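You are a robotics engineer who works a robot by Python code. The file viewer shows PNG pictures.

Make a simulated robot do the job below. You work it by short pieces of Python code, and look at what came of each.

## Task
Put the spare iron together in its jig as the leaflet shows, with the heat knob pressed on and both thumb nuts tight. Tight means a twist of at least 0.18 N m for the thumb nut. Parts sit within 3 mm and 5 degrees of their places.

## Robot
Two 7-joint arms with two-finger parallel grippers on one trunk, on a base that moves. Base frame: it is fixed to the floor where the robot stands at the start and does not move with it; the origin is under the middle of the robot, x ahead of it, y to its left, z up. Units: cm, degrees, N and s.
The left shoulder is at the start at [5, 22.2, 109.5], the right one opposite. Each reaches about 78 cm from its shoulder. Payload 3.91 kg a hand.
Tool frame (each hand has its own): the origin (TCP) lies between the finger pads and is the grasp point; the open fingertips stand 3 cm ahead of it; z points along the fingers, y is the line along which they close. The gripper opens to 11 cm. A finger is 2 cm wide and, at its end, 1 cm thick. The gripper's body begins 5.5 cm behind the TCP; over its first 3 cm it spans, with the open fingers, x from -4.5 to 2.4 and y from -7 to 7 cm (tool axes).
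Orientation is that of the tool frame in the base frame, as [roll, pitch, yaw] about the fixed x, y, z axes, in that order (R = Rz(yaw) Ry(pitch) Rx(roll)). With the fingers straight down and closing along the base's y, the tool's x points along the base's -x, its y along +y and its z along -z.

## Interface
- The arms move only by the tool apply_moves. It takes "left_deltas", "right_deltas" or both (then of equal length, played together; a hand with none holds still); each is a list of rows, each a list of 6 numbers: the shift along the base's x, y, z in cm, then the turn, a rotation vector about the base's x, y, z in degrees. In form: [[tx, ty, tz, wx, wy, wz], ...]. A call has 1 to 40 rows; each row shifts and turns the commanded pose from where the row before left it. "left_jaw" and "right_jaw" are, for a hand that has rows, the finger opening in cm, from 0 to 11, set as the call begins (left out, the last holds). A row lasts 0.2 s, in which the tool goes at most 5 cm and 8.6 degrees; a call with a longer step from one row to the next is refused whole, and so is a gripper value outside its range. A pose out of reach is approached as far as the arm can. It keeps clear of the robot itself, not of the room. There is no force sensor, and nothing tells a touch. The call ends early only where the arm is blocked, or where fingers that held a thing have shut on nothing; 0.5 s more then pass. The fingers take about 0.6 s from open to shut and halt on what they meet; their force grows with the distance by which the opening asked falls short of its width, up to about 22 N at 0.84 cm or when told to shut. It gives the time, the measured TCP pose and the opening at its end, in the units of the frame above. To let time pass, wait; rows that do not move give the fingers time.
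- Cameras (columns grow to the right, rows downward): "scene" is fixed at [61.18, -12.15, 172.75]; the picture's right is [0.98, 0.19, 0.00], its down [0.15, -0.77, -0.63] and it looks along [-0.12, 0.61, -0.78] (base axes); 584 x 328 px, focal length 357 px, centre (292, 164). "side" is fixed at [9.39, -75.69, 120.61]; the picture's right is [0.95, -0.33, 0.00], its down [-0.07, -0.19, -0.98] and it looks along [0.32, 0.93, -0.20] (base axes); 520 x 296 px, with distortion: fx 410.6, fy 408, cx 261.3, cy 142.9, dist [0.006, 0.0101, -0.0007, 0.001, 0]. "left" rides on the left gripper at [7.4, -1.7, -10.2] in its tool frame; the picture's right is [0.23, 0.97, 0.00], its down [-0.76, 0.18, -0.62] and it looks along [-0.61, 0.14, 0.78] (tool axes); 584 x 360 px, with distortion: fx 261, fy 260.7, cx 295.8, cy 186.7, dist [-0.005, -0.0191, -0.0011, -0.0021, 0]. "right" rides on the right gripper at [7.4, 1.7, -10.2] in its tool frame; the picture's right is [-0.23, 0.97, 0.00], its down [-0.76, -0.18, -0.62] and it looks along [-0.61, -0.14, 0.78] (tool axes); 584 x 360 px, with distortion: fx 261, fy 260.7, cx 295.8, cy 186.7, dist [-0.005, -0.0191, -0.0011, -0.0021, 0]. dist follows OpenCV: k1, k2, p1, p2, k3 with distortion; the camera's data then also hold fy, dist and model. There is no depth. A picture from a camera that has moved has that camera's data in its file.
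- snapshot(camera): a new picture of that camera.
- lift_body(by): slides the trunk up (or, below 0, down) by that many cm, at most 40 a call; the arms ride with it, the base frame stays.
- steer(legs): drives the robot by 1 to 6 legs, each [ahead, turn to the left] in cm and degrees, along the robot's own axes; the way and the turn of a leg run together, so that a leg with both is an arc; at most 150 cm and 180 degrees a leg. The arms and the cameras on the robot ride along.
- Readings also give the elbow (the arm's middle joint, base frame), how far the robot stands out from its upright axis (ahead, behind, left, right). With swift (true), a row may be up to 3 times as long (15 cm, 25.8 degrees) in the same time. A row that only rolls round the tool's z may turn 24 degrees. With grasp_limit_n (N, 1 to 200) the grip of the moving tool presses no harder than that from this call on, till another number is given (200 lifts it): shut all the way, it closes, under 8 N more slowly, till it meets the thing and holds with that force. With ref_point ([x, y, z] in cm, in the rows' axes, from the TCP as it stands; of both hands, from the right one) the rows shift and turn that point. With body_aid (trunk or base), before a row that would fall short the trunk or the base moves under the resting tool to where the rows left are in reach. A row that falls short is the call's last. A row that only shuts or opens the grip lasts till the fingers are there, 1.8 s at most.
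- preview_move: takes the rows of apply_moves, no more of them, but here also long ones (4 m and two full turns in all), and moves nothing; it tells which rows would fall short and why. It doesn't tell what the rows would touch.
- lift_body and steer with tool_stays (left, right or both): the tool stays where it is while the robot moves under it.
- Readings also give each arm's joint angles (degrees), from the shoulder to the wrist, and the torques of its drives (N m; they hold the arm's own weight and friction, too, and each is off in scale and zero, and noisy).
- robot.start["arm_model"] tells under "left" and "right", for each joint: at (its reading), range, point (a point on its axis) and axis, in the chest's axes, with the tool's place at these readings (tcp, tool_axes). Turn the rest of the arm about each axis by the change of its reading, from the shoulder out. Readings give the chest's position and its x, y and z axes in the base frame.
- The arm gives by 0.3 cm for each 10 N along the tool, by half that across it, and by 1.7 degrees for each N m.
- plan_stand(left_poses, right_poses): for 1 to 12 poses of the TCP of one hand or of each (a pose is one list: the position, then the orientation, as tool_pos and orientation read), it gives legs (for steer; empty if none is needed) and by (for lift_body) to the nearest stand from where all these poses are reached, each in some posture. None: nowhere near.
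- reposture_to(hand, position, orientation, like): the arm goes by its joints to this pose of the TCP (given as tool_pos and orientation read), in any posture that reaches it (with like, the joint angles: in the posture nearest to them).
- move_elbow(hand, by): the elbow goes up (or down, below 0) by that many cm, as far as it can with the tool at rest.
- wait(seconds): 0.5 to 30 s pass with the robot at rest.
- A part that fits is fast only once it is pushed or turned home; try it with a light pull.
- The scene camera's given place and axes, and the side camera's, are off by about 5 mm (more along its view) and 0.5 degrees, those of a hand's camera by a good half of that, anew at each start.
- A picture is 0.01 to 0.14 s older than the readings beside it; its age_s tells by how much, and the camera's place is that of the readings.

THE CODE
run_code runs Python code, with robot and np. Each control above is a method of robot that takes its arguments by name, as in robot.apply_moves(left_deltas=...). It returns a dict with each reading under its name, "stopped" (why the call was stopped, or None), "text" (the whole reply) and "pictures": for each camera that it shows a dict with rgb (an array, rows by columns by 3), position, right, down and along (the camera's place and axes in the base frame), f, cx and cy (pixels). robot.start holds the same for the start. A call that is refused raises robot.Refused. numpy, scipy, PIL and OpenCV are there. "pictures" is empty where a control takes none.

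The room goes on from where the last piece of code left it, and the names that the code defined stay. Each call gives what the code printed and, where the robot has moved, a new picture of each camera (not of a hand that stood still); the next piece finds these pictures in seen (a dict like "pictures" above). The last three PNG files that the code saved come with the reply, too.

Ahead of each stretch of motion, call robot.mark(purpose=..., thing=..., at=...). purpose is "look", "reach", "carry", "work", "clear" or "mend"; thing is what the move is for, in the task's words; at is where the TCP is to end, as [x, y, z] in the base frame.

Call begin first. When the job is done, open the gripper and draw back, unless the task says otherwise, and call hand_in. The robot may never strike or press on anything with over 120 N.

Request:
begin()

```text
The code runs in /workdir/runs/start0.
clock: 0.0
left_tool_pos: [30.72, 43.3, 112.01]
left_orientation: [-180.0, 0.0, 180.0]
left_opening: 10.99
left_joint angles: [15.3, 119.6, 3.3, 103.0, 123.0, -101.4, 13.2]
left_joint torques: [5.05, 9.34, 4.5, -2.78, 0.02, -0.07, -0.05]
left_elbow: [3.01, 47.96, 124.19]
right_tool_pos: [34.15, 2.93, 111.88]
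right_orientation: [-179.9, 0.0, 180.0]
right_opening: 11.02
right_joint angles: [108.8, 6.2, -69.1, 90.7, -69.6, 111.4, -88.2]
right_joint torques: [12.24, 1.85, 6.68, -1.7, 0.04, -0.01, 0.12]
right_elbow: [33.19, -23.57, 119.81]
trunk travel left (down, up): [-33.7, 14.6]
robot x, y, heading: [0.27, -0.07, -0.1]
stands out: [39.8, 29.3, 54.8, 29.6]
chest position: [-0.03, 0.0, 109.51]
chest axes: [[1.0, 0.0, 0.0], [0.0, 1.0, 0.0], [0.0, 0.0, 1.0]]
at 0 s; pictures: scene, right, left, side
```

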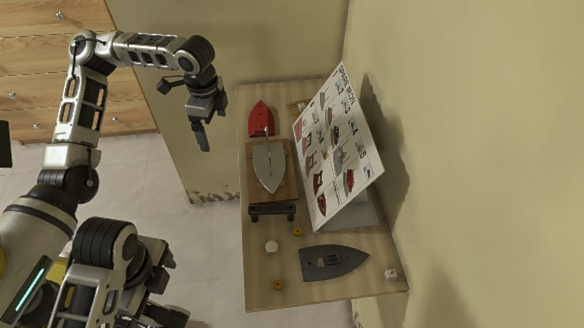

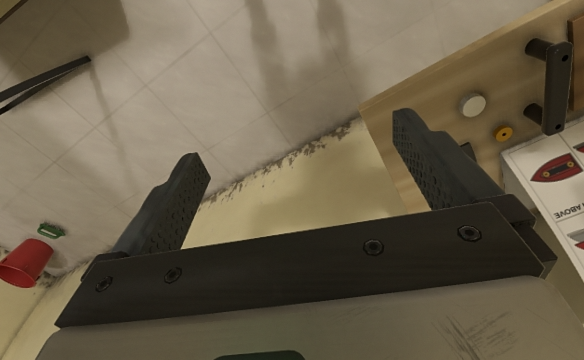

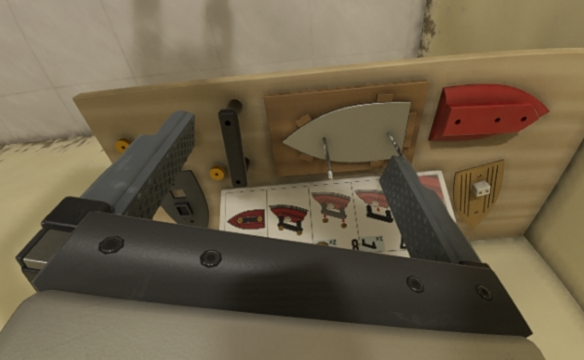

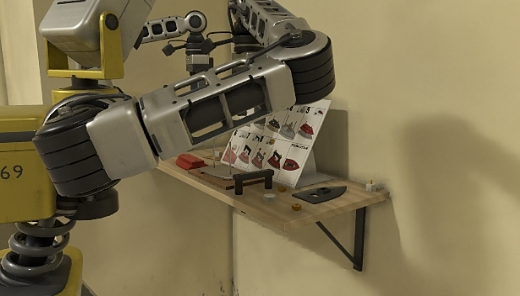

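```python
import cv2, json
from PIL import Image
print(robot.start.keys())
for k,v in robot.start['pictures'].items():
    print(k,{a:(b if a!='rgb' else b.shape) for a,b in v.items()})
print(robot.start['arm_model'])
def up(img,box,s,name):
    x0,y0,x1,y1=box
    im=Image.fromarray(np.asarray(img).astype(np.uint8)[y0:y1,x0:x1]).resize(((x1-x0)*s,(y1-y0)*s),Image.LANCZOS)
    im.save(name)
P=robot.start['pictures']
up(P['scene']['rgb'],(220,50,420,320),5,'a.png')
up(P['side']['rgb'],(160,90,400,240),6,'b.png')
up(P['left']['rgb'],(80,40,584,280),3,'c.png')
```

```text
dict_keys(['stopped', 'text', 'clock', 'left_tool_pos', 'left_orientation', 'left_opening', 'left_joint angles', 'left_joint torques', 'left_elbow', 'right_tool_pos', 'right_orientation', 'right_opening', 'right_joint angles', 'right_joint torques', 'right_elbow', 'trunk travel left (down, up)', 'robot x, y, heading', 'stands out', 'chest position', 'chest axes', 'pictures', 'arm_model'])
scene {'position': array([ 61.18, -12.15, 172.75]), 'right': array([0.9817, 0.1905, 0.    ]), 'down': array([ 0.1485, -0.7654, -0.6262]), 'along': array([-0.1193,  0.6147, -0.7797]), 'f': 356.8, 'cx': 292.0, 'cy': 164.0, 'age_s': 0.102, 'rgb': (328, 584, 3)}
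right {'position': array([ 26.78,   4.69, 122.21]), 'right': array([0.2264, 0.974 , 0.0013]), 'down': array([ 0.761 , -0.1777,  0.6239]), 'along': array([ 0.608 , -0.1402, -0.7815]), 'f': 261.0, 'cx': 295.8, 'cy': 186.7, 'fy': 260.7, 'dist': array([-0.005 , -0.0191, -0.0011, -0.0021,  0.    ]), 'model': 'radial', 'age_s': 0.083, 'rgb': (360, 584, 3)}
left {'position': array([ 23.26,  41.61, 122.28]), 'right': array([-2.270e-01,  9.739e-01,  2.000e-04]), 'down': array([0.7615, 0.1775, 0.6233]), 'along': array([ 0.607 ,  0.1417, -0.7819]), 'f': 261.0, 'cx': 295.8, 'cy': 186.7, 'fy': 260.7, 'dist': array([-0.005 , -0.0191, -0.0011, -0.0021,  0.    ]), 'model': 'radial', 'age_s': 0.087, 'rgb': (360, 584, 3)}
side {'position': array([  9.39, -75.69, 120.61]), 'right': array([ 0.9455, -0.3257,  0.    ]), 'down': array([-0.0653, -0.1897, -0.9797]), 'along': array([ 0.319 ,  0.9263, -0.2006]), 'f': 410.6, 'cx': 261.3, 'cy': 142.9, 'fy': 408.0, 'dist': array([ 0.006 ,  0.0101, -0.0007,  0.001 ,  0.    ]), 'model': 'radial', 'age_s': 0.095, 'rgb': (296, 520, 3)}
{'left': {'at': [15.33, 119.6, 3.31, 103.02, 123.04, -101.36, 13.2], 'range': [[-66.0, 170.0], [-23.0, 147.0], [-147.0, 147.0], [2.0, 144.0], [-164.0, 164.0], [-115.0, 115.0], [-172.0, 172.0]], 'point': [[5.0, 15.78, 0.0], [5.0, 22.22, 0.0], [3.83, 29.99, 4.25], [3.01, 48.04, 14.8], [11.98, 47.66, 17.69], [30.68, 43.28, 21.54], [30.68, 43.28, 16.04]], 'axis': [[0.0, -1.0, 0.0], [0.9644, 0.0, 0.2644], [0.1306, -0.8695, -0.4763], [0.2852, 0.4931, -0.8219], [-0.9545, 0.2237, -0.197], [-0.2282, -0.9736, 0.0001], [-0.0001, 0.0001, 1.0]], 'slides': [False, False, False, False, False, False, False], 'tcp': [30.68, 43.28, 2.54], 'tool_axes': [[-1.0, -0.0001, -0.0001], [-0.0001, 1.0, -0.0001], [0.0001, -0.0001, -1.0]]}, 'right': {'at':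 [108.79, 6.2, -69.13, 90.67, -69.59, 111.44, -88.16], 'range': [[-66.0, 170.0], [-23.0, 147.0], [-147.0, 147.0], [2.0, 144.0], [-164.0, 164.0], [-115.0, 115.0], [-172.0, 172.0]], 'point': [[5.0, -15.78, 0.0], [5.0, -22.22, 0.0], [13.4, -23.19, 2.86], [32.97, -23.58, 10.27], [34.57, -15.2, 14.29], [33.98, 3.01, 21.46], [33.98, 3.01, 15.96]], 'axis': [[0.0, -1.0, 0.0], [0.3221, 0.0, -0.9467], [0.9412, -0.1081, 0.3202], [-0.3374, -0.3541, 0.8722], [-0.0301, 0.9301, 0.366], [-0.9995, -0.0324, 0.0], [0.0, 0.0005, -1.0]], 'slides': [False, False, False, False, False, False, False], 'tcp': [33.98, 3.02, 2.46], 'tool_axes': [[-1.0, -0.0002, 0.0], [-0.0002, 1.0, 0.0005], [0.0, 0.0005, -1.0]]}}
at 0 s; pictures: a.png, b.png, c.png
```

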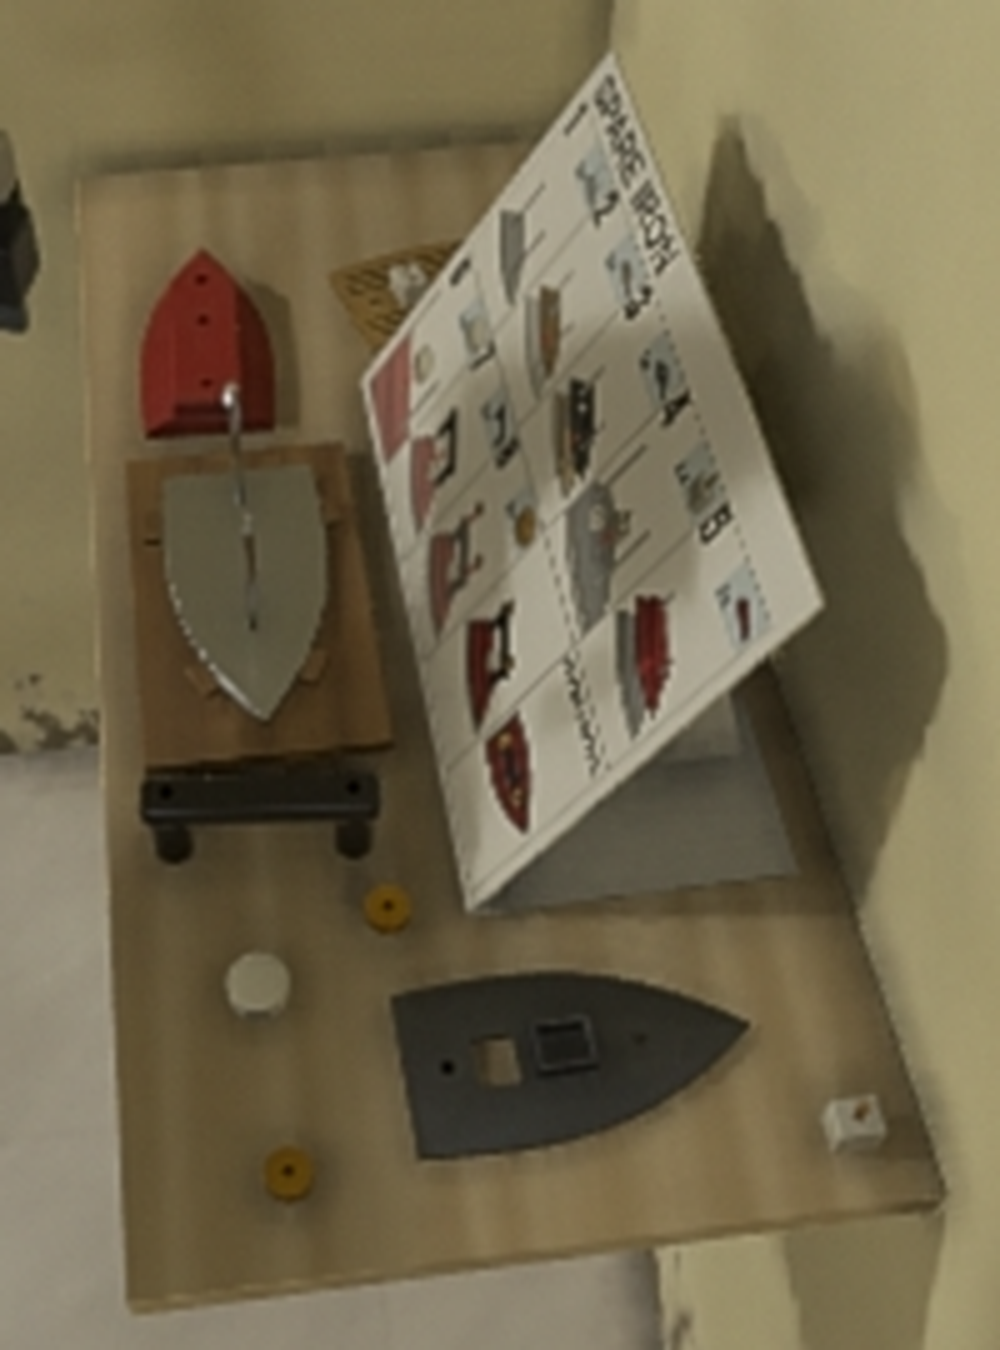

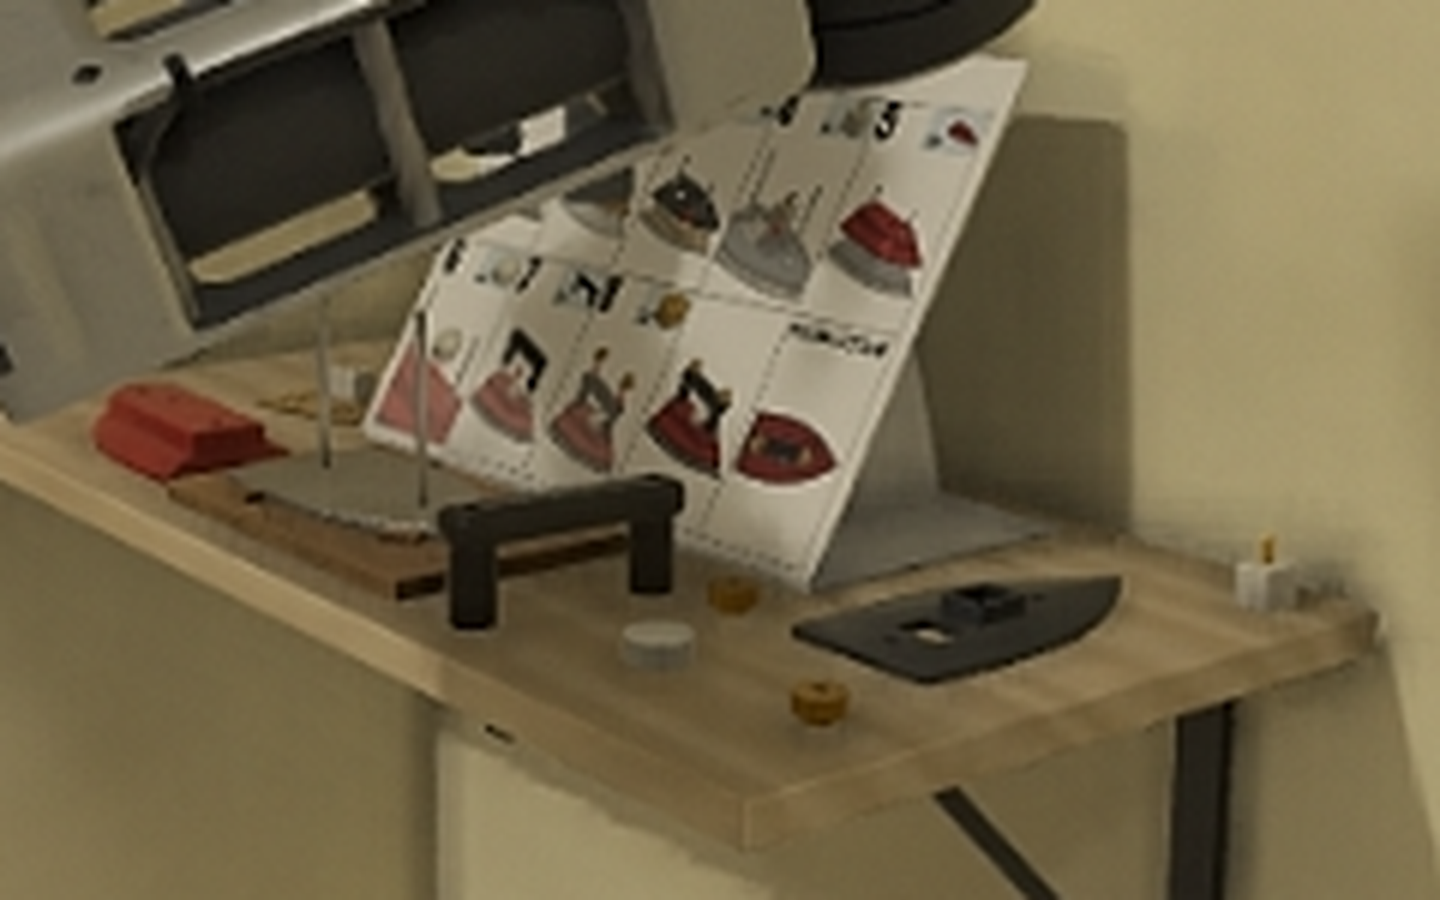

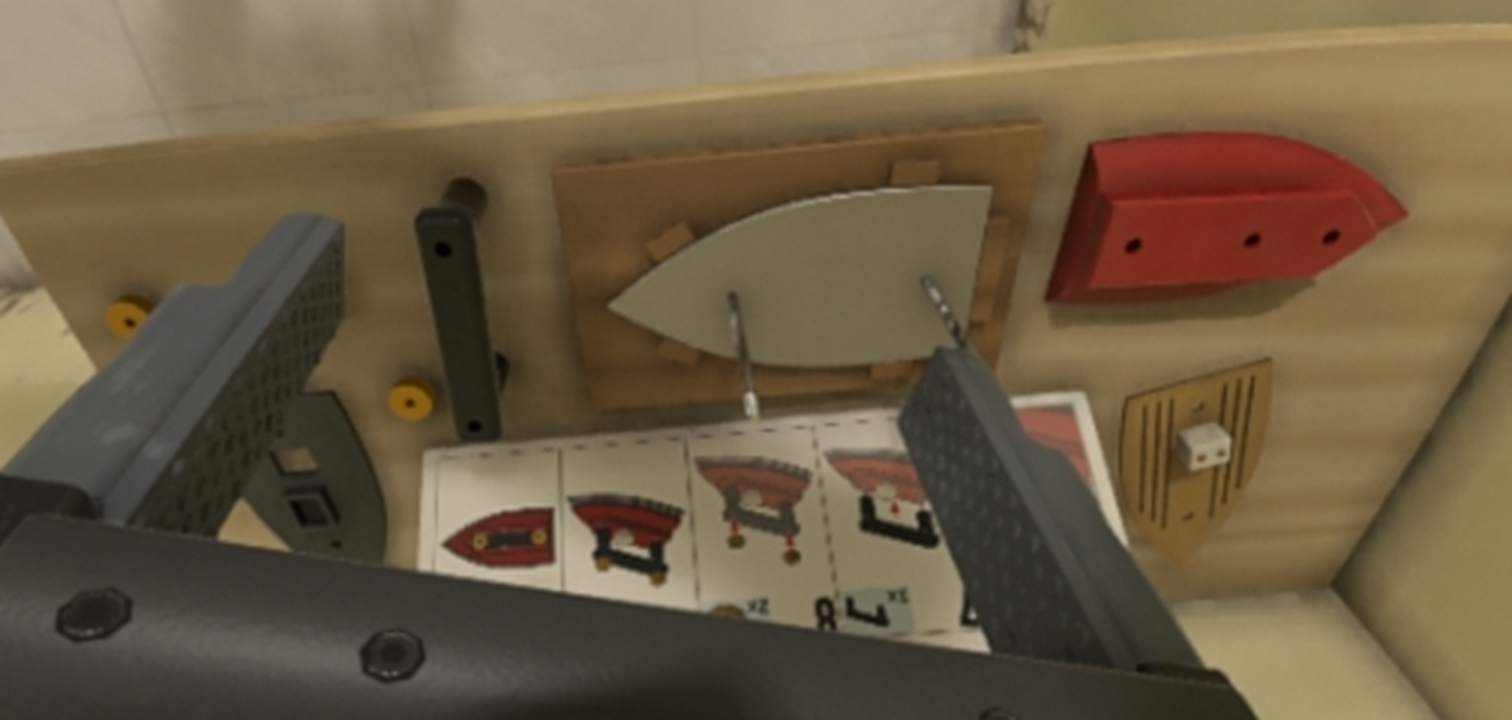

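```python
from scipy.spatial.transform import Rotation as Rot
from scipy.optimize import least_squares
np.set_printoptions(precision=2,suppress=True,linewidth=160)
def KD(p):
    K=np.array([[p['f'],0,p['cx']],[0,p.get('fy',p['f']),p['cy']],[0,0,1.]])
    return K,np.array(p.get('dist',np.zeros(5)),float)
def RC(p):
    R=np.array([p['right'],p['down'],p['along']],float)
    u,s,vt=np.linalg.svd(R); return u@vt
def ray(p,u,v):
    K,D=KD(p)
    xy=cv2.undistortPoints(np.array([[[u,v]]],float),K,D)[0,0]
    d=RC(p).T@np.array([xy[0],xy[1],1.]); return np.array(p['position'],float),d/np.linalg.norm(d)
def proj(p,X):
    K,D=KD(p); X=np.atleast_2d(np.array(X,float))
    c=(X-p['position'])@RC(p).T
    uv,_=cv2.projectPoints(c,np.zeros(3),np.zeros(3),K,D); return uv[:,0]
def onz(p,u,v,z):
    o,d=ray(p,u,v); return o+d*(z-o[2])/d[2]
def tri(obs):
    A=np.zeros((3,3));b=np.zeros(3)
    for p,u,v in obs:
        o,d=ray(p,u,v);M=np.eye(3)-np.outer(d,d);A+=M;b+=M@o
    X=np.linalg.solve(A,b)
    r=least_squares(lambda X:np.concatenate([proj(p,X)[0]-[u,v] for p,u,v in obs]),X)
    return r.x,np.round(r.fun,1)
S,Sd,L0,R0=P['scene'],P['side'],P['left'],P['right']
a=lambda x,y:(S,220+x/5-.5,50+y/5-.5)
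b=lambda x,y:(Sd,160+x/6-.5,90+y/6-.5)
c=lambda x,y:(L0,80+x/3-.5,40+y/3-.5)
for n,o in dict(corner=[a(130,1305),b(748,803),(L0,74,96)],corner2=[a(942,1195),b(1375,610)],
 rodtopF=[a(246,520),b(421,313),c(752,412)],rodbotF=[a(254,628),b(424,503),c(733,296)],rodbotR=[a(243,505),b(326,465),c(926,280)],
 tip=[a(266,720),c(609,305)],nut1=[a(388,905),b(733,583),c(410,402)],nut2=[a(288,1170),b(820,688),c(130,322)],
 knob=[a(258,980),b(659,634)],thermo=[a(866,1103),b(1268,537)],h1=[a(166,792),c(442,248),b(470,506)],h2=[a(353,787),c(475,426),b(652,482)],
 leafBR=[a(470,910),b(808,588),c(425,450)],leafBL=[a(362,380),b(364,432),c(1083,393)],leafTR=[a(824,602),b(1027,62)],
 redtip=[a(203,250),c(1408,213)],redh1=[a(202,279),c(1331,237)],redh2=[a(204,320),c(1252,240)],redh3=[a(206,383),c(1133,245)],
 dtip=[a(750,1024),b(1121,579)],dc1=[a(392,998),b(795,630)],dc2=[a(420,1158),b(930,681)],block=[a(405,275),c(1208,450),b(350,370)],hc=[a(331,273),c(1270,359)]).items():
    print(n,*tri(o))
```

```text
corner [44.84 11.22 81.9 ] [-0.9  3.2 -1.3 -2.1  1.3  0.5]
corner2 [84.6  25.26 80.98] [ 1.2  1.1 -2.  -0.2]
rodtopF [42.05 50.75 94.75] [-0.5  3.  -0.2 -1.2  0.9  0.5]
rodbotF [42.02 50.87 84.14] [-0.4  3.2 -0.4 -1.4  1.1  0.4]
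rodbotR [38.87 60.82 83.87] [-0.5  2.8 -0.1 -0.8  1.   0.5]
tip [43.87 44.36 84.79] [-1.8  1.8  0.8  1.1]
nut1 [53.53 34.07 83.62] [-0.4  3.2 -0.4 -2.2  1.4  0.1]
nut2 [51.32 18.51 83.76] [-0.4  3.4 -0.8 -2.7  1.5 -0.2]
knob [47.59 29.54 82.51] [ 1.2  1.  -1.5 -0.6]
thermo [79.88 27.87 84.6 ] [ 1.1  1.  -1.8 -0.3]
h1 [40.61 36.   88.31] [-0.8  3.4  1.2  0.1  0.  -2.3]
h2 [50.81 38.46 88.1 ] [-0.   3.3  1.3 -0.2 -0.3 -2.6]
leafBR [58.01 35.04 82.64] [-0.5  3.5 -0.5 -2.3  1.6  0.2]
leafBL [44.39 74.76 82.27] [ 0.3  3.5 -0.1 -1.2  1.2  0.3]
leafTR [ 72.57  41.1  107.99] [ 0.7  0.6 -1.2 -0.4]
redtip [29.59 86.46 81.78] [-0.3  3.3  1.1  0.8]
redh1 [31.3  79.95 84.85] [-0.6  3.6  1.1  0.9]
redh2 [32.44 75.71 85.06] [-0.9  3.4  1.1  1. ]
redh3 [34.06 69.51 85.43] [-1.2  3.1  1.   1. ]
dtip [74.28 32.56 81.56] [ 1.1  1.  -1.8 -0.4]
dc1 [54.92 30.3  81.65] [ 1.2  1.  -1.6 -0.5]
dc2 [57.98 21.82 81.55] [ 1.4  1.2 -1.9 -0.5]
block [45.68 83.89 84.04] [-0.1  3.9  1.4  0.9 -0.  -0.5]
hc [39.7  85.22 81.97] [-0.5  4.   1.4  1.1]
at 0 s; pictures: none, as the robot has not moved
```

```python
def rect(img,quad,W,H,name):
    M=cv2.getPerspectiveTransform(np.float32(quad),np.float32([[0,0],[W,0],[W,H],[0,H]]))
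    Image.fromarray(cv2.warpPerspective(np.asarray(img).astype(np.uint8),M,(W,H),flags=cv2.INTER_LANCZOS4)).save(name)
rect(S['rgb'],[a(612,50)[1:],a(824,602)[1:],a(470,910)[1:],a(362,380)[1:]],1400,990,'a.png')
th=np.radians(18.8);ex=np.array([np.cos(th),np.sin(th),0]);ey=np.array([-np.sin(th),np.cos(th),0]);ez=np.array([0,0,1.])
RS=np.array([ex,ey,ez])
for n,(u,v,z) in dict(wallend=(190,205,0),wall2=(240,199,0),shelfFL=(236,86,81.5),shelfBL=(330,78,81.5),cab1=(160,132,0),cab2=(12,143,0)).items():
    X=onz(S,u,v,z);print(n,X,RS@X)
for n,(u,v,z) in dict(wallend=(420,55,0),BL=(80+1333/3,40+583/3,81.5),F1=(74,96,81.5),F2=(583,50,81.5)).items():
    X=onz(L0,u,v,z);print(n,X,RS@X)
up(S['rgb'],(0,0,584,328),3,'b.png')
up(R0['rgb'],(420,0,584,260),5,'c.png')
```

```text
wallend [-16.48  83.65   0.  ] [11.36 84.5   0.  ]
wall2 [10.29 92.98  0.  ] [39.7 84.7  0. ]
shelfFL [17.76 94.62 81.5 ] [47.31 83.85 81.5 ]
shelfBL [ 53.85 106.78  81.5 ] [85.38 83.73 81.5 ]
cab1 [-57.2  134.19   0.  ] [-10.9  145.46   0.  ]
cab2 [-147.76  106.52    0.  ] [-105.55  148.45    0.  ]
wallend [35.56 99.42  0.  ] [65.7  82.66  0.  ]
BL [ 56.77 105.93  81.5 ] [87.88 81.98 81.5 ]
F1 [45.02 10.72 81.5 ] [46.07 -4.36 81.5 ]
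F2 [20.04 84.74 81.5 ] [46.28 73.76 81.5 ]
at 0 s; pictures: a.png, b.png, c.png
```

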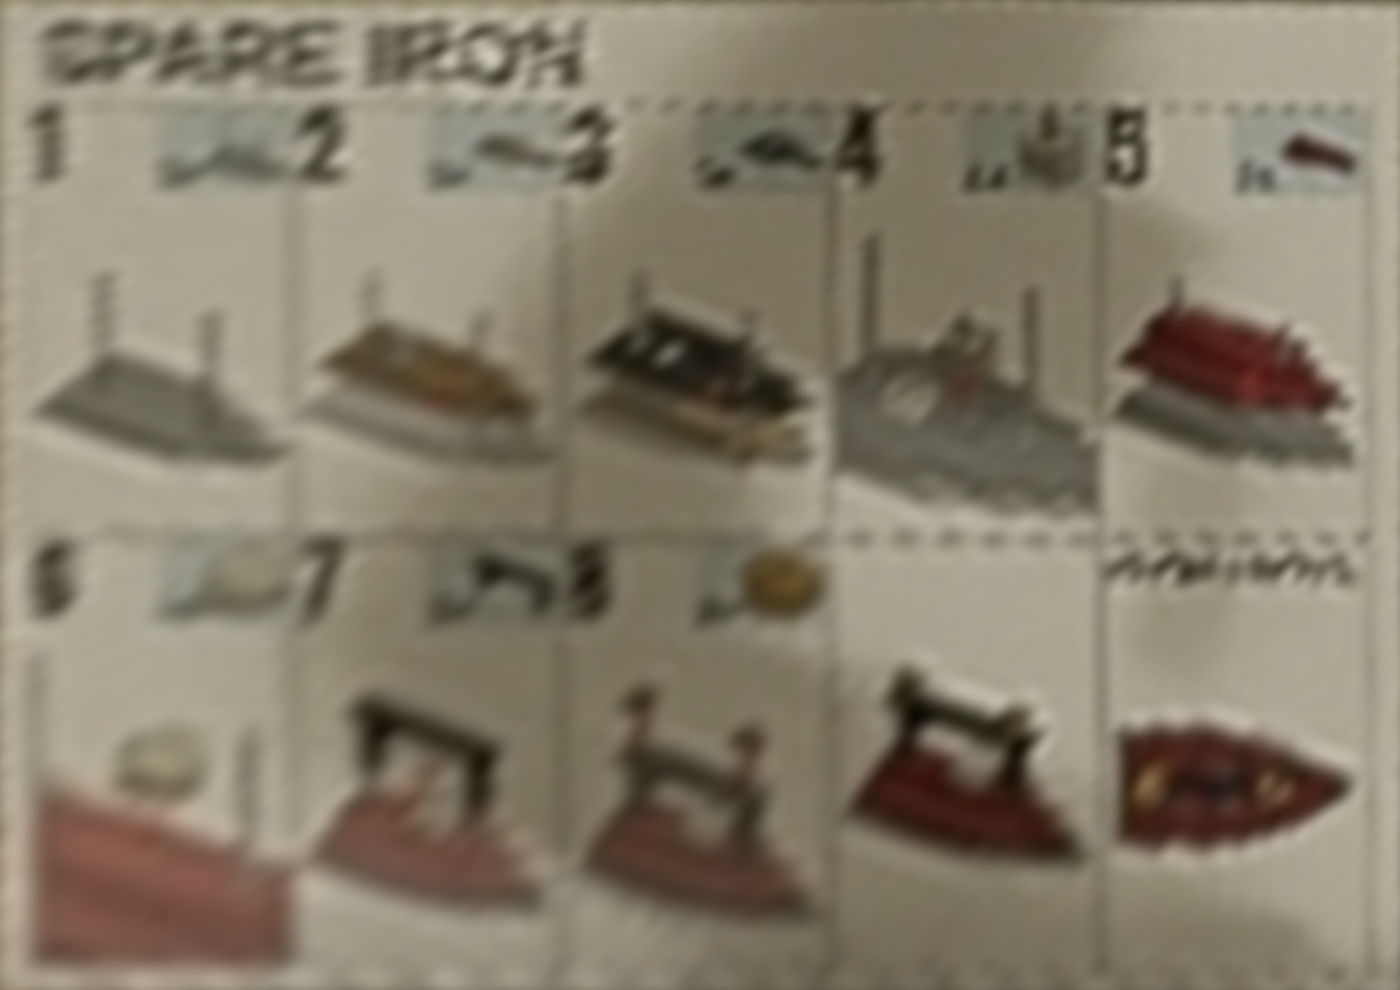

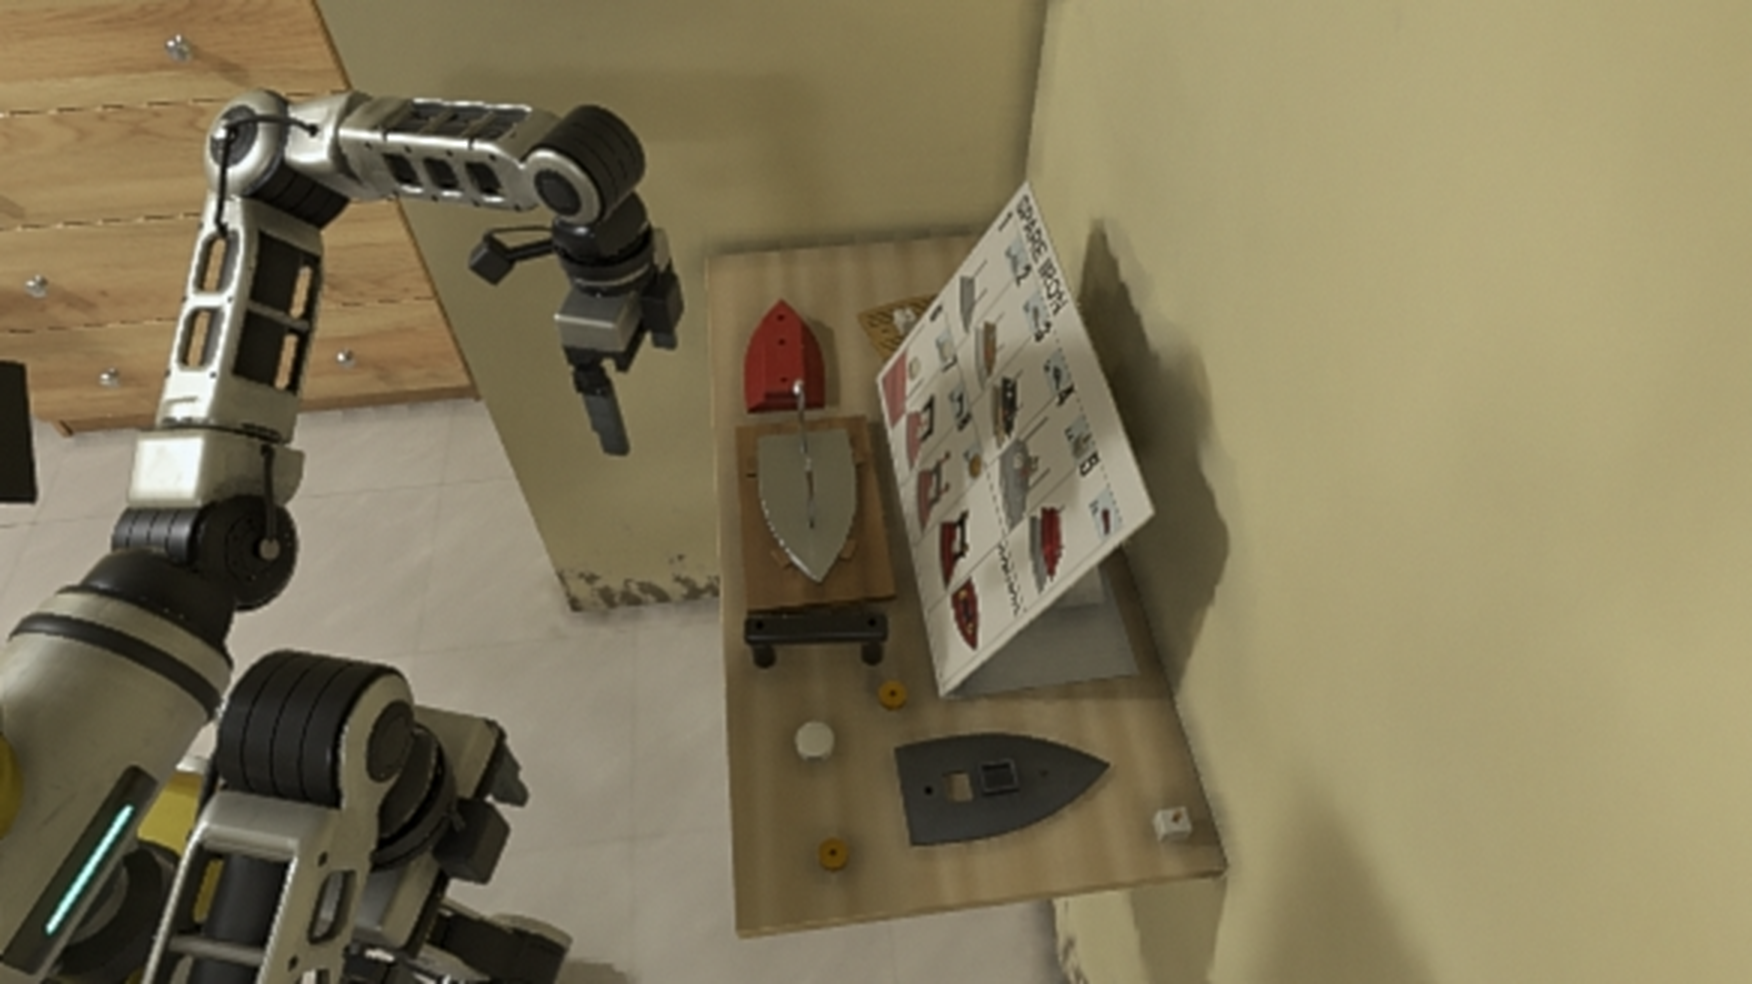

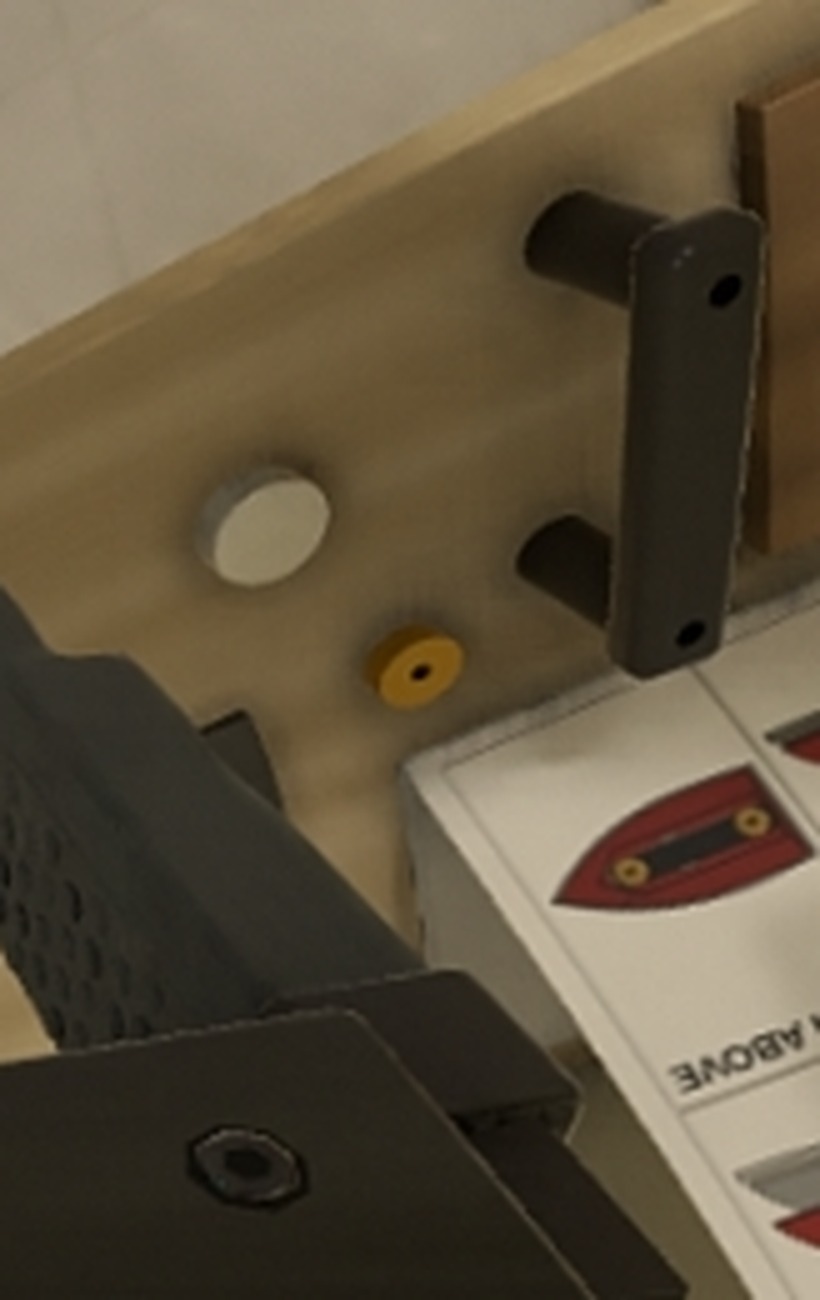

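```python
from scipy.spatial.transform import Slerp
from scipy.interpolate import PchipInterpolator, CubicSpline
# W = shelf frame (base frame turned by 18.8 deg)
state=dict(robot.start)
def upd(r):
    for k,v in r.items():
        if k not in('pictures',): state[k]=v
    return r
def pose(h,r=None):
    r=r or state
    return RS@np.array(r[h+'_tool_pos']), RS@Rot.from_euler('xyz',r[h+'_orientation'],degrees=True).as_matrix()
D0=np.diag([-1.,1,-1])
def ori(yaw=0,tilt=0,roll=0):
    # yaw 0: camera side toward the robot (-X); tilt>0: fingers point ahead (away from camera side)
    return Rot.from_euler('z',yaw,degrees=True).as_matrix()@Rot.from_euler('y',-tilt,degrees=True).as_matrix()@Rot.from_euler('x',roll,degrees=True).as_matrix()@D0
def ytr(R):
    e=Rot.from_matrix(R@D0).as_euler('ZYX',degrees=True); return np.array([e[0],-e[1],e[2]])
def mkrows(p0,R0,wps,v=3.5,w=7.0,n=None,ease=True):
    ps=[np.array(p0,float)]+[np.array(p,float) for p,_ in wps]; Rs=[R0]+[R for _,R in wps]
    t=[0]
    for i in range(1,len(ps)):
        t.append(t[-1]+max(np.linalg.norm(ps[i]-ps[i-1])/v,np.degrees(Rot.from_matrix(Rs[i]@Rs[i-1].T).magnitude())/w,1e-3))
    t=np.array(t); f=PchipInterpolator(t,np.array(ps)); sl=Slerp(t,Rot.from_matrix(np.array(Rs)))
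    N=n or max(1,int(np.ceil(t[-1]))+(1 if ease and t[-1]>1.5 else 0))
    while True:
        wt=np.ones(N)
        if ease and N>2: wt[0]=wt[-1]=0.5
        s=np.concatenate([[0],np.cumsum(wt)]); s=np.clip(s/s[-1]*t[-1],0,t[-1])
        pp=f(s); RR=sl(s)
        rows=[list(RS.T@(pp[i+1]-pp[i]))+list(RS.T@np.degrees((RR[i+1]*RR[i].inv()).as_rotvec())) for i in range(N)]
        A=np.array(rows)
        if n or (np.linalg.norm(A[:,:3],axis=1).max()<4.95 and np.linalg.norm(A[:,3:],axis=1).max()<max(8.55,w+.01)): break
        N+=1
    return [[float(x) for x in r] for r in rows]
def rows_to(h,wps,**k):
    return mkrows(*pose(h),wps,**k)
def show(r=None):
    r=r or state
    print('t',r.get('clock'),'stopped',r.get('stopped'))
    for h in('left','right'):
        p,R=pose(h,r); print(h,p,ytr(R),'open',r[h+'_opening'],'elbow',RS@np.array(r[h+'_elbow']),'\n   q',r[h+'_joint angles'],'tau',r[h+'_joint torques'])
def prev(h,wps,**k):
    r=robot.preview_move(**{h+'_deltas':rows_to(h,wps,**k)}); print(r['text']); return r
def mark(purpose,thing,pW): robot.mark(purpose=purpose,thing=thing,at=[round(float(x),1) for x in RS.T@np.array(pW,float)])
show()
r=prev('left',[(RS@[40,24,108],ori(-18.8,35))]); print(r.keys())
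def bp(p,R): return [float(x) for x in RS.T@np.array(p,float)]+[float(x) for x in Rot.from_matrix(RS.T@R).as_euler('xyz',degrees=True)]
print(robot.plan_stand(left_poses=[bp([70.3,64.7,85],ori(0)),bp([56.3,42,99],ori(-90)),bp([56.3,42,87],ori(-90)),bp([54.5,60,86],ori(90))],
  right_poses=[bp([71,8,85],ori(0)),bp([56.3,39,99],ori(-90)),bp([83.6,1,85],ori(0,25)),bp([54.5,1,85],ori(0)),bp([56.3,34.6,96],ori(0))])['text'])
```

```text
t 0.0 stopped None
left [ 43.04  31.09 112.01] [-18.8  -0.   -0. ] open 10.99 elbow [ 18.31  44.43 124.19] 
   q [15.3, 119.6, 3.3, 103.0, 123.0, -101.4, 13.2] tau [5.05, 9.34, 4.5, -2.78, 0.02, -0.07, -0.05]
right [ 33.27  -8.23 111.88] [-18.8  -0.   -0.1] open 11.02 elbow [ 23.82 -33.01 119.81] 
   q [108.8, 6.2, -69.1, 90.7, -69.6, 111.4, -88.2] tau [12.24, 1.85, 6.68, -1.7, 0.04, -0.01, 0.12]
every row is in reach
dict_keys(['stopped', 'text', 'every row is in reach', 'pictures'])
legs: [[0.0, 68.2], [40.39, 0.0], [0.0, -53.2]]
by: 0.0
at 0 s; pictures: scene, side
```

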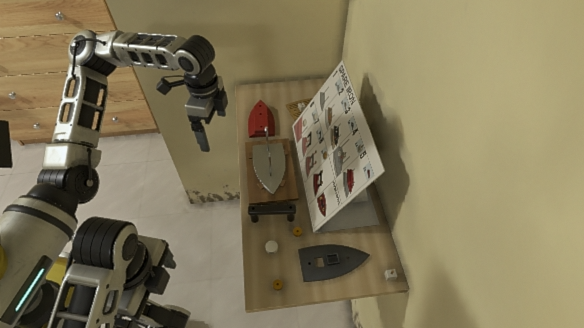

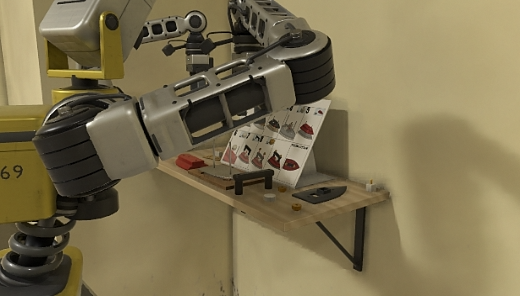

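```python
AM=robot.start['arm_model']
def fk(h,q):
    m=AM[h];T=np.eye(4);pts=[]
    for i in range(7):
        ax=np.array(m['axis'][i]);ax=ax/np.linalg.norm(ax);pt=np.array(m['point'][i])
        pts.append(T[:3,:3]@pt+T[:3,3])
        R=Rot.from_rotvec(ax*np.radians(q[i]-m['at'][i])).as_matrix()
        A=np.eye(4);A[:3,:3]=R;A[:3,3]=pt-R@pt;T=T@A
    return T[:3,:3]@np.array(m['tcp'])+T[:3,3],T[:3,:3]@np.array(m['tool_axes']).T,np.array(pts)
def ik(h,pW,RW,stand,q0):
    X,Y,hd,z=stand;Rc=Rot.from_euler('z',hd,degrees=True).as_matrix();c0=np.array([X,Y,z])
    p=Rc.T@(np.array(pW)-c0);R=Rc.T@RW;rg=np.array(AM[h]['range'])
    def f(q):
        a,b,_=fk(h,q);return np.concatenate([a-p,np.degrees(Rot.from_matrix(b@R.T).as_rotvec())*.5,(q-q0)*.003])
    r=least_squares(f,np.clip(q0,rg[:,0]+1.1,rg[:,1]-1.1),bounds=(rg[:,0]+1,rg[:,1]-1))
    return r.x,np.linalg.norm(r.fun[:6]),Rc@fk(h,r.x)[2][3]+c0
for stand in[(19,23,0,109.5),(22,25,0,109.5)]:
    print(stand)
    for h,L in dict(left=[([62,49,108],ori(0,35)),([70.3,64.7,100],ori(0)),([70.3,64.7,85],ori(0)),([56.3,42,100],ori(-90)),([56.3,42,87],ori(-90)),([54.5,60,96],ori(0)),([54.5,60,86],ori(90)),([54.5,50,100],ori(0)),([56.3,40,101],ori(-90))],
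      right=[([68,8,100],ori(0)),([68,8,85],ori(0)),([56.3,39,100],ori(-90)),([56.3,39,88],ori(-90)),([83.6,1,85],ori(0,25)),([54.5,1,85],ori(0)),([56.3,34.6,96],ori(0)),([56.3,45.1,97],ori(-90)),([56.3,45.1,97],ori(-180))]).items():
        q=np.array(AM[h]['at'])
        for p,R in L:
            q,e,el=ik(h,p,R,stand,q);print(h,p,ytr(R),np.round(q),round(e,2),el)
```

```text
(19, 23, 0, 109.5)
left [62, 49, 108] [ 0. 35.  0.] [ -9. 132.  24. 125. 102. -52.  55.] 0.0 [ 29.1   66.72 129.53]
left [70.3, 64.7, 100] [ 0. -0.  0.] [-49. 135.  33.  67. 126. -80.   5.] 0.01 [ 41.66  65.37 122.61]
left [70.3, 64.7, 85] [ 0. -0.  0.] [-65. 136.  29.  69. 126. -60.   5.] 0.0 [ 44.63  65.34 117.2 ]
left [56.3, 42, 100] [-90.  -0.   0.] [-41. 136.  50. 117. 120. -75. -33.] 0.0 [ 39.73  64.66 125.75]
left [56.3, 42, 87] [-90.  -0.   0.] [-57. 139.  42. 120. 102. -58. -24.] 0.0 [ 44.45  63.56 121.12]
left [54.5, 60, 96] [ 0. -0.  0.] [-12. 128.   0. 116. 120. -64.  23.] 0.0 [ 29.71  68.74 126.93]
left [54.5, 60, 86] [90. -0.  0.] [-32. 146. -11. 117. 134. -31. 103.] 0.0 [ 38.76  62.17 129.11]
left [54.5, 50, 100] [ 0. -0.  0.] [-16. 140.  16. 121. 131. -63.  36.] 0.0 [ 32.35  64.03 131.09]
left [56.3, 40, 101] [-90.  -0.   0.] [-34. 145.  43. 116. 128. -68. -35.] 0.0 [ 39.24  61.27 129.5 ]
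right [68, 8, 100] [ 0. -0.  0.] [  95.   32.  -80.   86.  -86.  103. -126.] 0.0 [ 50.02 -13.54 112.23]
right [68, 8, 85] [ 0. -0.  0.] [  81.   34.  -87.   88.  -98.   88. -126.] 0.0 [ 49.52 -14.12 105.46]
right [56.3, 39, 100] [-90.  -0.   0.] [ 99. -16. -81.  67. -84.  99.  -5.] 0.0 [ 51.64  10.9  114.31]
right [56.3, 39, 88] [-90.  -0.   0.] [ 87. -15. -92.  71. -92.  88.  -4.] 0.0 [ 52.18  10.45 108.09]
right [83.6, 1, 85] [ 0. 25.  0.] [  88.   30. -102.   63. -101.   57. -141.] 0.01 [ 50.72 -12.41 108.23]
right [54.5, 1, 85] [ 0. -0.  0.] [  95.   59. -108.  124.  -95.   78. -115.] 0.0 [ 41.01 -23.7  110.39]
right [56.3, 34.6, 96] [ 0. -0.  0.] [102.  -6. -93.  81. -77.  88. -93.] 0.0 [ 52.73   5.96 115.61]
right [56.3, 45.1, 97] [-90.  -0.   0.] [101. -22. -90.  61. -79.  89.  -7.] 2.54 [ 50.31  13.78 114.81]
right [56.3, 45.1, 97] [-180.   -0.    0.] [101. -22. -90.  61. -79.  89.  83.] 2.54 [ 50.32  13.78 114.81]
(22, 25, 0, 109.5)
left [62, 49, 108] [ 0. 35.  0.] [ -6. 133.  26. 131. 102. -53.  61.] 0.0 [ 30.85  68.55 129.99]
left [70.3, 64.7, 100] [ 0. -0.  0.] [-42. 132.  30.  79. 124. -78.  11.] 0.0 [ 42.09  68.7  123.67]
left [70.3, 64.7, 85] [ 0. -0.  0.] [-60. 131.  29.  81. 119. -58.  14.] 0.0 [ 45.53  68.9  118.23]
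left [56.3, 42, 100] [-90.  -0.   0.] [-40. 137.  53. 124. 120. -74. -26.] 0.0 [ 42.65  66.43 126.1 ]
left [56.3, 42, 87] [-90.  -0.   0.] [-57. 141.  44. 126.  98. -57. -16.] 0.0 [ 47.85  64.99 121.29]
left [54.5, 60, 96] [ 0. -0.  0.] [ -6. 132.  -5. 124. 122. -59.  26.] 0.0 [ 31.08  69.38 129.04]
left [54.5, 60, 86] [90. -0.  0.] [-29. 146. -12. 125. 125. -28. 113.] 0.01 [ 40.56  64.19 129.94]
left [54.5, 50, 100] [ 0. -0.  0.] [-14. 138.  19. 128. 129. -63.  43.] 0.0 [ 34.18  66.68 130.93]
left [56.3, 40, 101] [-90.  -0.   0.] [-33. 145.  47. 122. 128. -68. -28.] 0.0 [ 42.02  63.11 129.79]
right [68, 8, 100] [ 0. -0.  0.] [  94.   39.  -78.   95.  -85.  104. -123.] 0.0 [ 51.3  -14.38 111.69]
right [68, 8, 85] [ 0. -0.  0.] [  79.   40.  -86.   97.  -98.   88. -123.] 0.0 [ 50.58 -14.98 105.21]
right [56.3, 39, 100] [-90.  -0.   0.] [100. -11. -82.  80. -81.  98.   2.] 0.0 [ 55.33  10.46 114.79]
right [56.3, 39, 88] [-90.  -0.   0.] [ 89. -11. -93.  83. -91.  87.   3.] 0.0 [ 55.88  10.19 108.65]
right [83.6, 1, 85] [ 0. 25.  0.] [  91.   37. -107.   74. -102.   56. -137.] 0.01 [ 51.84 -13.73 109.51]
right [54.5, 1, 85] [ 0. -0.  0.] [  98.   66. -112.  131.  -97.   77. -115.] 0.0 [ 40.92 -23.57 110.72]
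right [56.3, 34.6, 96] [ 0. -0.  0.] [105.  -2. -94.  92. -75.  85. -87.] 0.0 [ 55.74   5.8  116.9 ]
right [56.3, 45.1, 97] [-90.  -0.   0.] [103. -22. -90.  66. -77.  90.  -2.] 0.52 [ 53.2   15.78 115.35]
right [56.3, 45.1, 97] [-180.   -0.    0.] [103. -22. -90.  66. -77.  90.  88.] 0.53 [ 53.2   15.78 115.34]
at 0 s; pictures: none, as the robot has not moved
```

```python
LOG=[]   # every picture with the readings that go with it
def grab(cam,tag=''):
    r=robot.snapshot(camera=cam); p=dict(r['pictures'][cam]); p['cam']=cam; p['tag']=tag
    if cam in('left','right'): p['tp'],p['tR']=pose(cam)
    p=toW(p); LOG.append(p); p['i']=len(LOG)-1
    return p
def toW(p):
    p=dict(p)
    for k in('position','right','down','along'): p[k]=RS@np.array(p[k],float)
    return p
for cam in('scene','side','left','right'):
    p=dict(P[cam]);p['cam']=cam;p['tag']='start'
    if cam in('left','right'): p['tp'],p['tR']=pose(cam)
    p=toW(p);LOG.append(p);p['i']=len(LOG)-1
def go(h,wps,jaw=None,extra={},**k):
    rows=rows_to(h,wps,**k); kw={h+'_deltas':rows}; kw.update(extra)
    if jaw is not None: kw[h+'_jaw']=jaw
    r=upd(robot.apply_moves(**kw))
    if r['stopped']: print('STOPPED',r['text'])
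    return r
mark('clear','left hand, drawn in from the wall for the drive',RS@[38,23.5,108])
r=go('left',[(RS@[38,23.5,108],ori(-18.8,32))]); print(r['text']); show()
```

```text
clock: 2.1
left_tool_pos: [37.88, 23.58, 107.94]
left_orientation: [-180.0, 32.0, -179.8]
left_opening: 10.99
left_joint angles: [-3.1, 133.1, 26.1, 132.6, 106.8, -55.7, 60.3]
left_joint torques: [6.52, 4.23, 3.67, -4.09, -0.4, 0.28, -0.02]
left_elbow: [7.94, 43.42, 130.2]
right_tool_pos: [34.15, 2.95, 111.87]
right_orientation: [-179.9, 0.0, 180.0]
right_opening: 11.02
right_joint angles: [108.8, 6.2, -69.2, 90.7, -69.6, 111.4, -88.1]
right_joint torques: [12.15, 2.16, 6.58, -1.66, 0.0, 0.02, 0.09]
right_elbow: [32.73, -23.74, 119.64]
left joints allow a turn about the tool's z of: [230.0, -120.0]
trunk travel left (down, up): [-33.7, 14.6]
robot x, y, heading: [0.27, -0.07, -0.1]
stands out: [40.4, 29.3, 50.5, 29.6]
chest position: [-0.03, 0.0, 109.52]
chest axes: [[1.0, 0.0, 0.0001], [0.0, 1.0, 0.0], [-0.0001, 0.0, 1.0]]
t 2.1 stopped None
left [ 43.46  10.11 107.94] [-18.6  32.   -0. ] open 10.99 elbow [ 21.51  38.54 130.2 ] 
   q [-3.1, 133.1, 26.1, 132.6, 106.8, -55.7, 60.3] tau [6.52, 4.23, 3.67, -4.09, -0.4, 0.28, -0.02]
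right [ 33.28  -8.21 111.87] [-18.8  -0.   -0.1] open 11.02 elbow [ 23.33 -33.02 119.64] 
   q [108.8, 6.2, -69.2, 90.7, -69.6, 111.4, -88.1] tau [12.15, 2.16, 6.58, -1.66, 0.0, 0.02, 0.09]
at 2 s; pictures: scene, left, side
```

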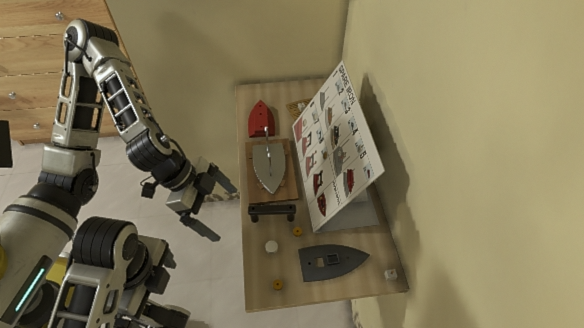

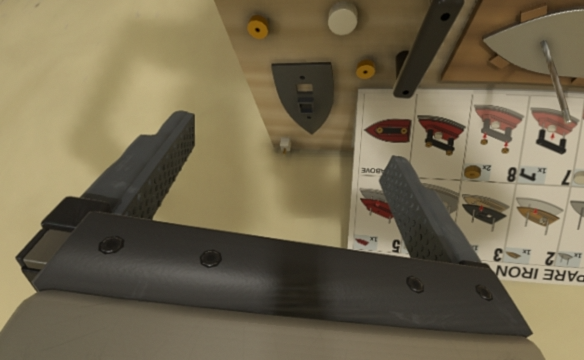

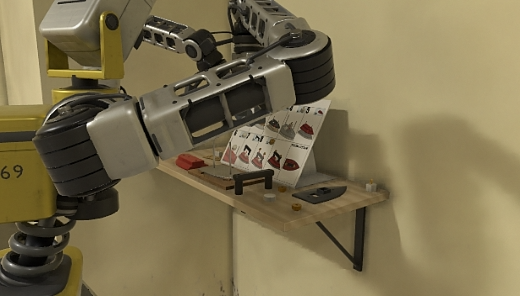

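```python
p=grab('left','tilt0')
mark('reach','the shelf with the jig and the iron parts',[60,50,108])
r=upd(robot.steer(legs=[[0,69.3],[34.3,0],[0,-50.4]])); print(r['text']); show()
pl=grab('left','arr');pr=grab('right','arr');ps=grab('scene','arr');pd=grab('side','arr')
Image.fromarray(pl['rgb']).rotate(180).resize((1752,1080),Image.LANCZOS).save('a.png')
Image.fromarray(pr['rgb']).resize((1752,1080),Image.LANCZOS).save('b.png')
```

```text
clock: 9.7
left_tool_pos: [41.49, 66.3, 107.94]
left_orientation: [180.0, 31.8, -162.3]
left_opening: 10.99
left_joint angles: [-3.2, 133.1, 26.1, 132.5, 107.0, -55.7, 60.1]
left_joint torques: [6.55, 4.45, 3.26, -4.19, -0.37, 0.26, -0.04]
left_elbow: [6.99, 76.52, 130.21]
right_tool_pos: [43.84, 45.62, 111.88]
right_orientation: [179.9, 0.0, -162.3]
right_opening: 11.02
right_joint angles: [108.7, 6.3, -69.1, 90.7, -69.6, 111.4, -88.2]
right_joint torques: [12.65, 0.97, 6.63, -1.88, 0.0, 0.06, 0.12]
right_elbow: [50.88, 19.59, 119.66]
trunk travel left (down, up): [-33.7, 14.6]
robot x, y, heading: [12.18, 32.37, 17.7]
stands out: [40.4, 29.3, 50.5, 29.6]
chest position: [12.35, 32.32, 109.46]
chest axes: [[0.9527, 0.3039, 0.0001], [-0.3039, 0.9527, -0.0002], [-0.0002, 0.0002, 1.0]]
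t 9.7 stopped None
left [ 60.64  49.39 107.94] [-1.1 31.8  0. ] open 10.99 elbow [ 31.28  70.18 130.21] 
   q [-3.2, 133.1, 26.1, 132.5, 107.0, -55.7, 60.1] tau [6.55, 4.45, 3.26, -4.19, -0.37, 0.26, -0.04]
right [ 56.2   29.06 111.88] [-1.1 -0.   0.1] open 11.02 elbow [ 54.48   2.15 119.66] 
   q [108.7, 6.3, -69.1, 90.7, -69.6, 111.4, -88.2] tau [12.65, 0.97, 6.63, -1.88, 0.0, 0.06, 0.12]
at 10 s; pictures: scene, right, left, side, a.png, b.png
```

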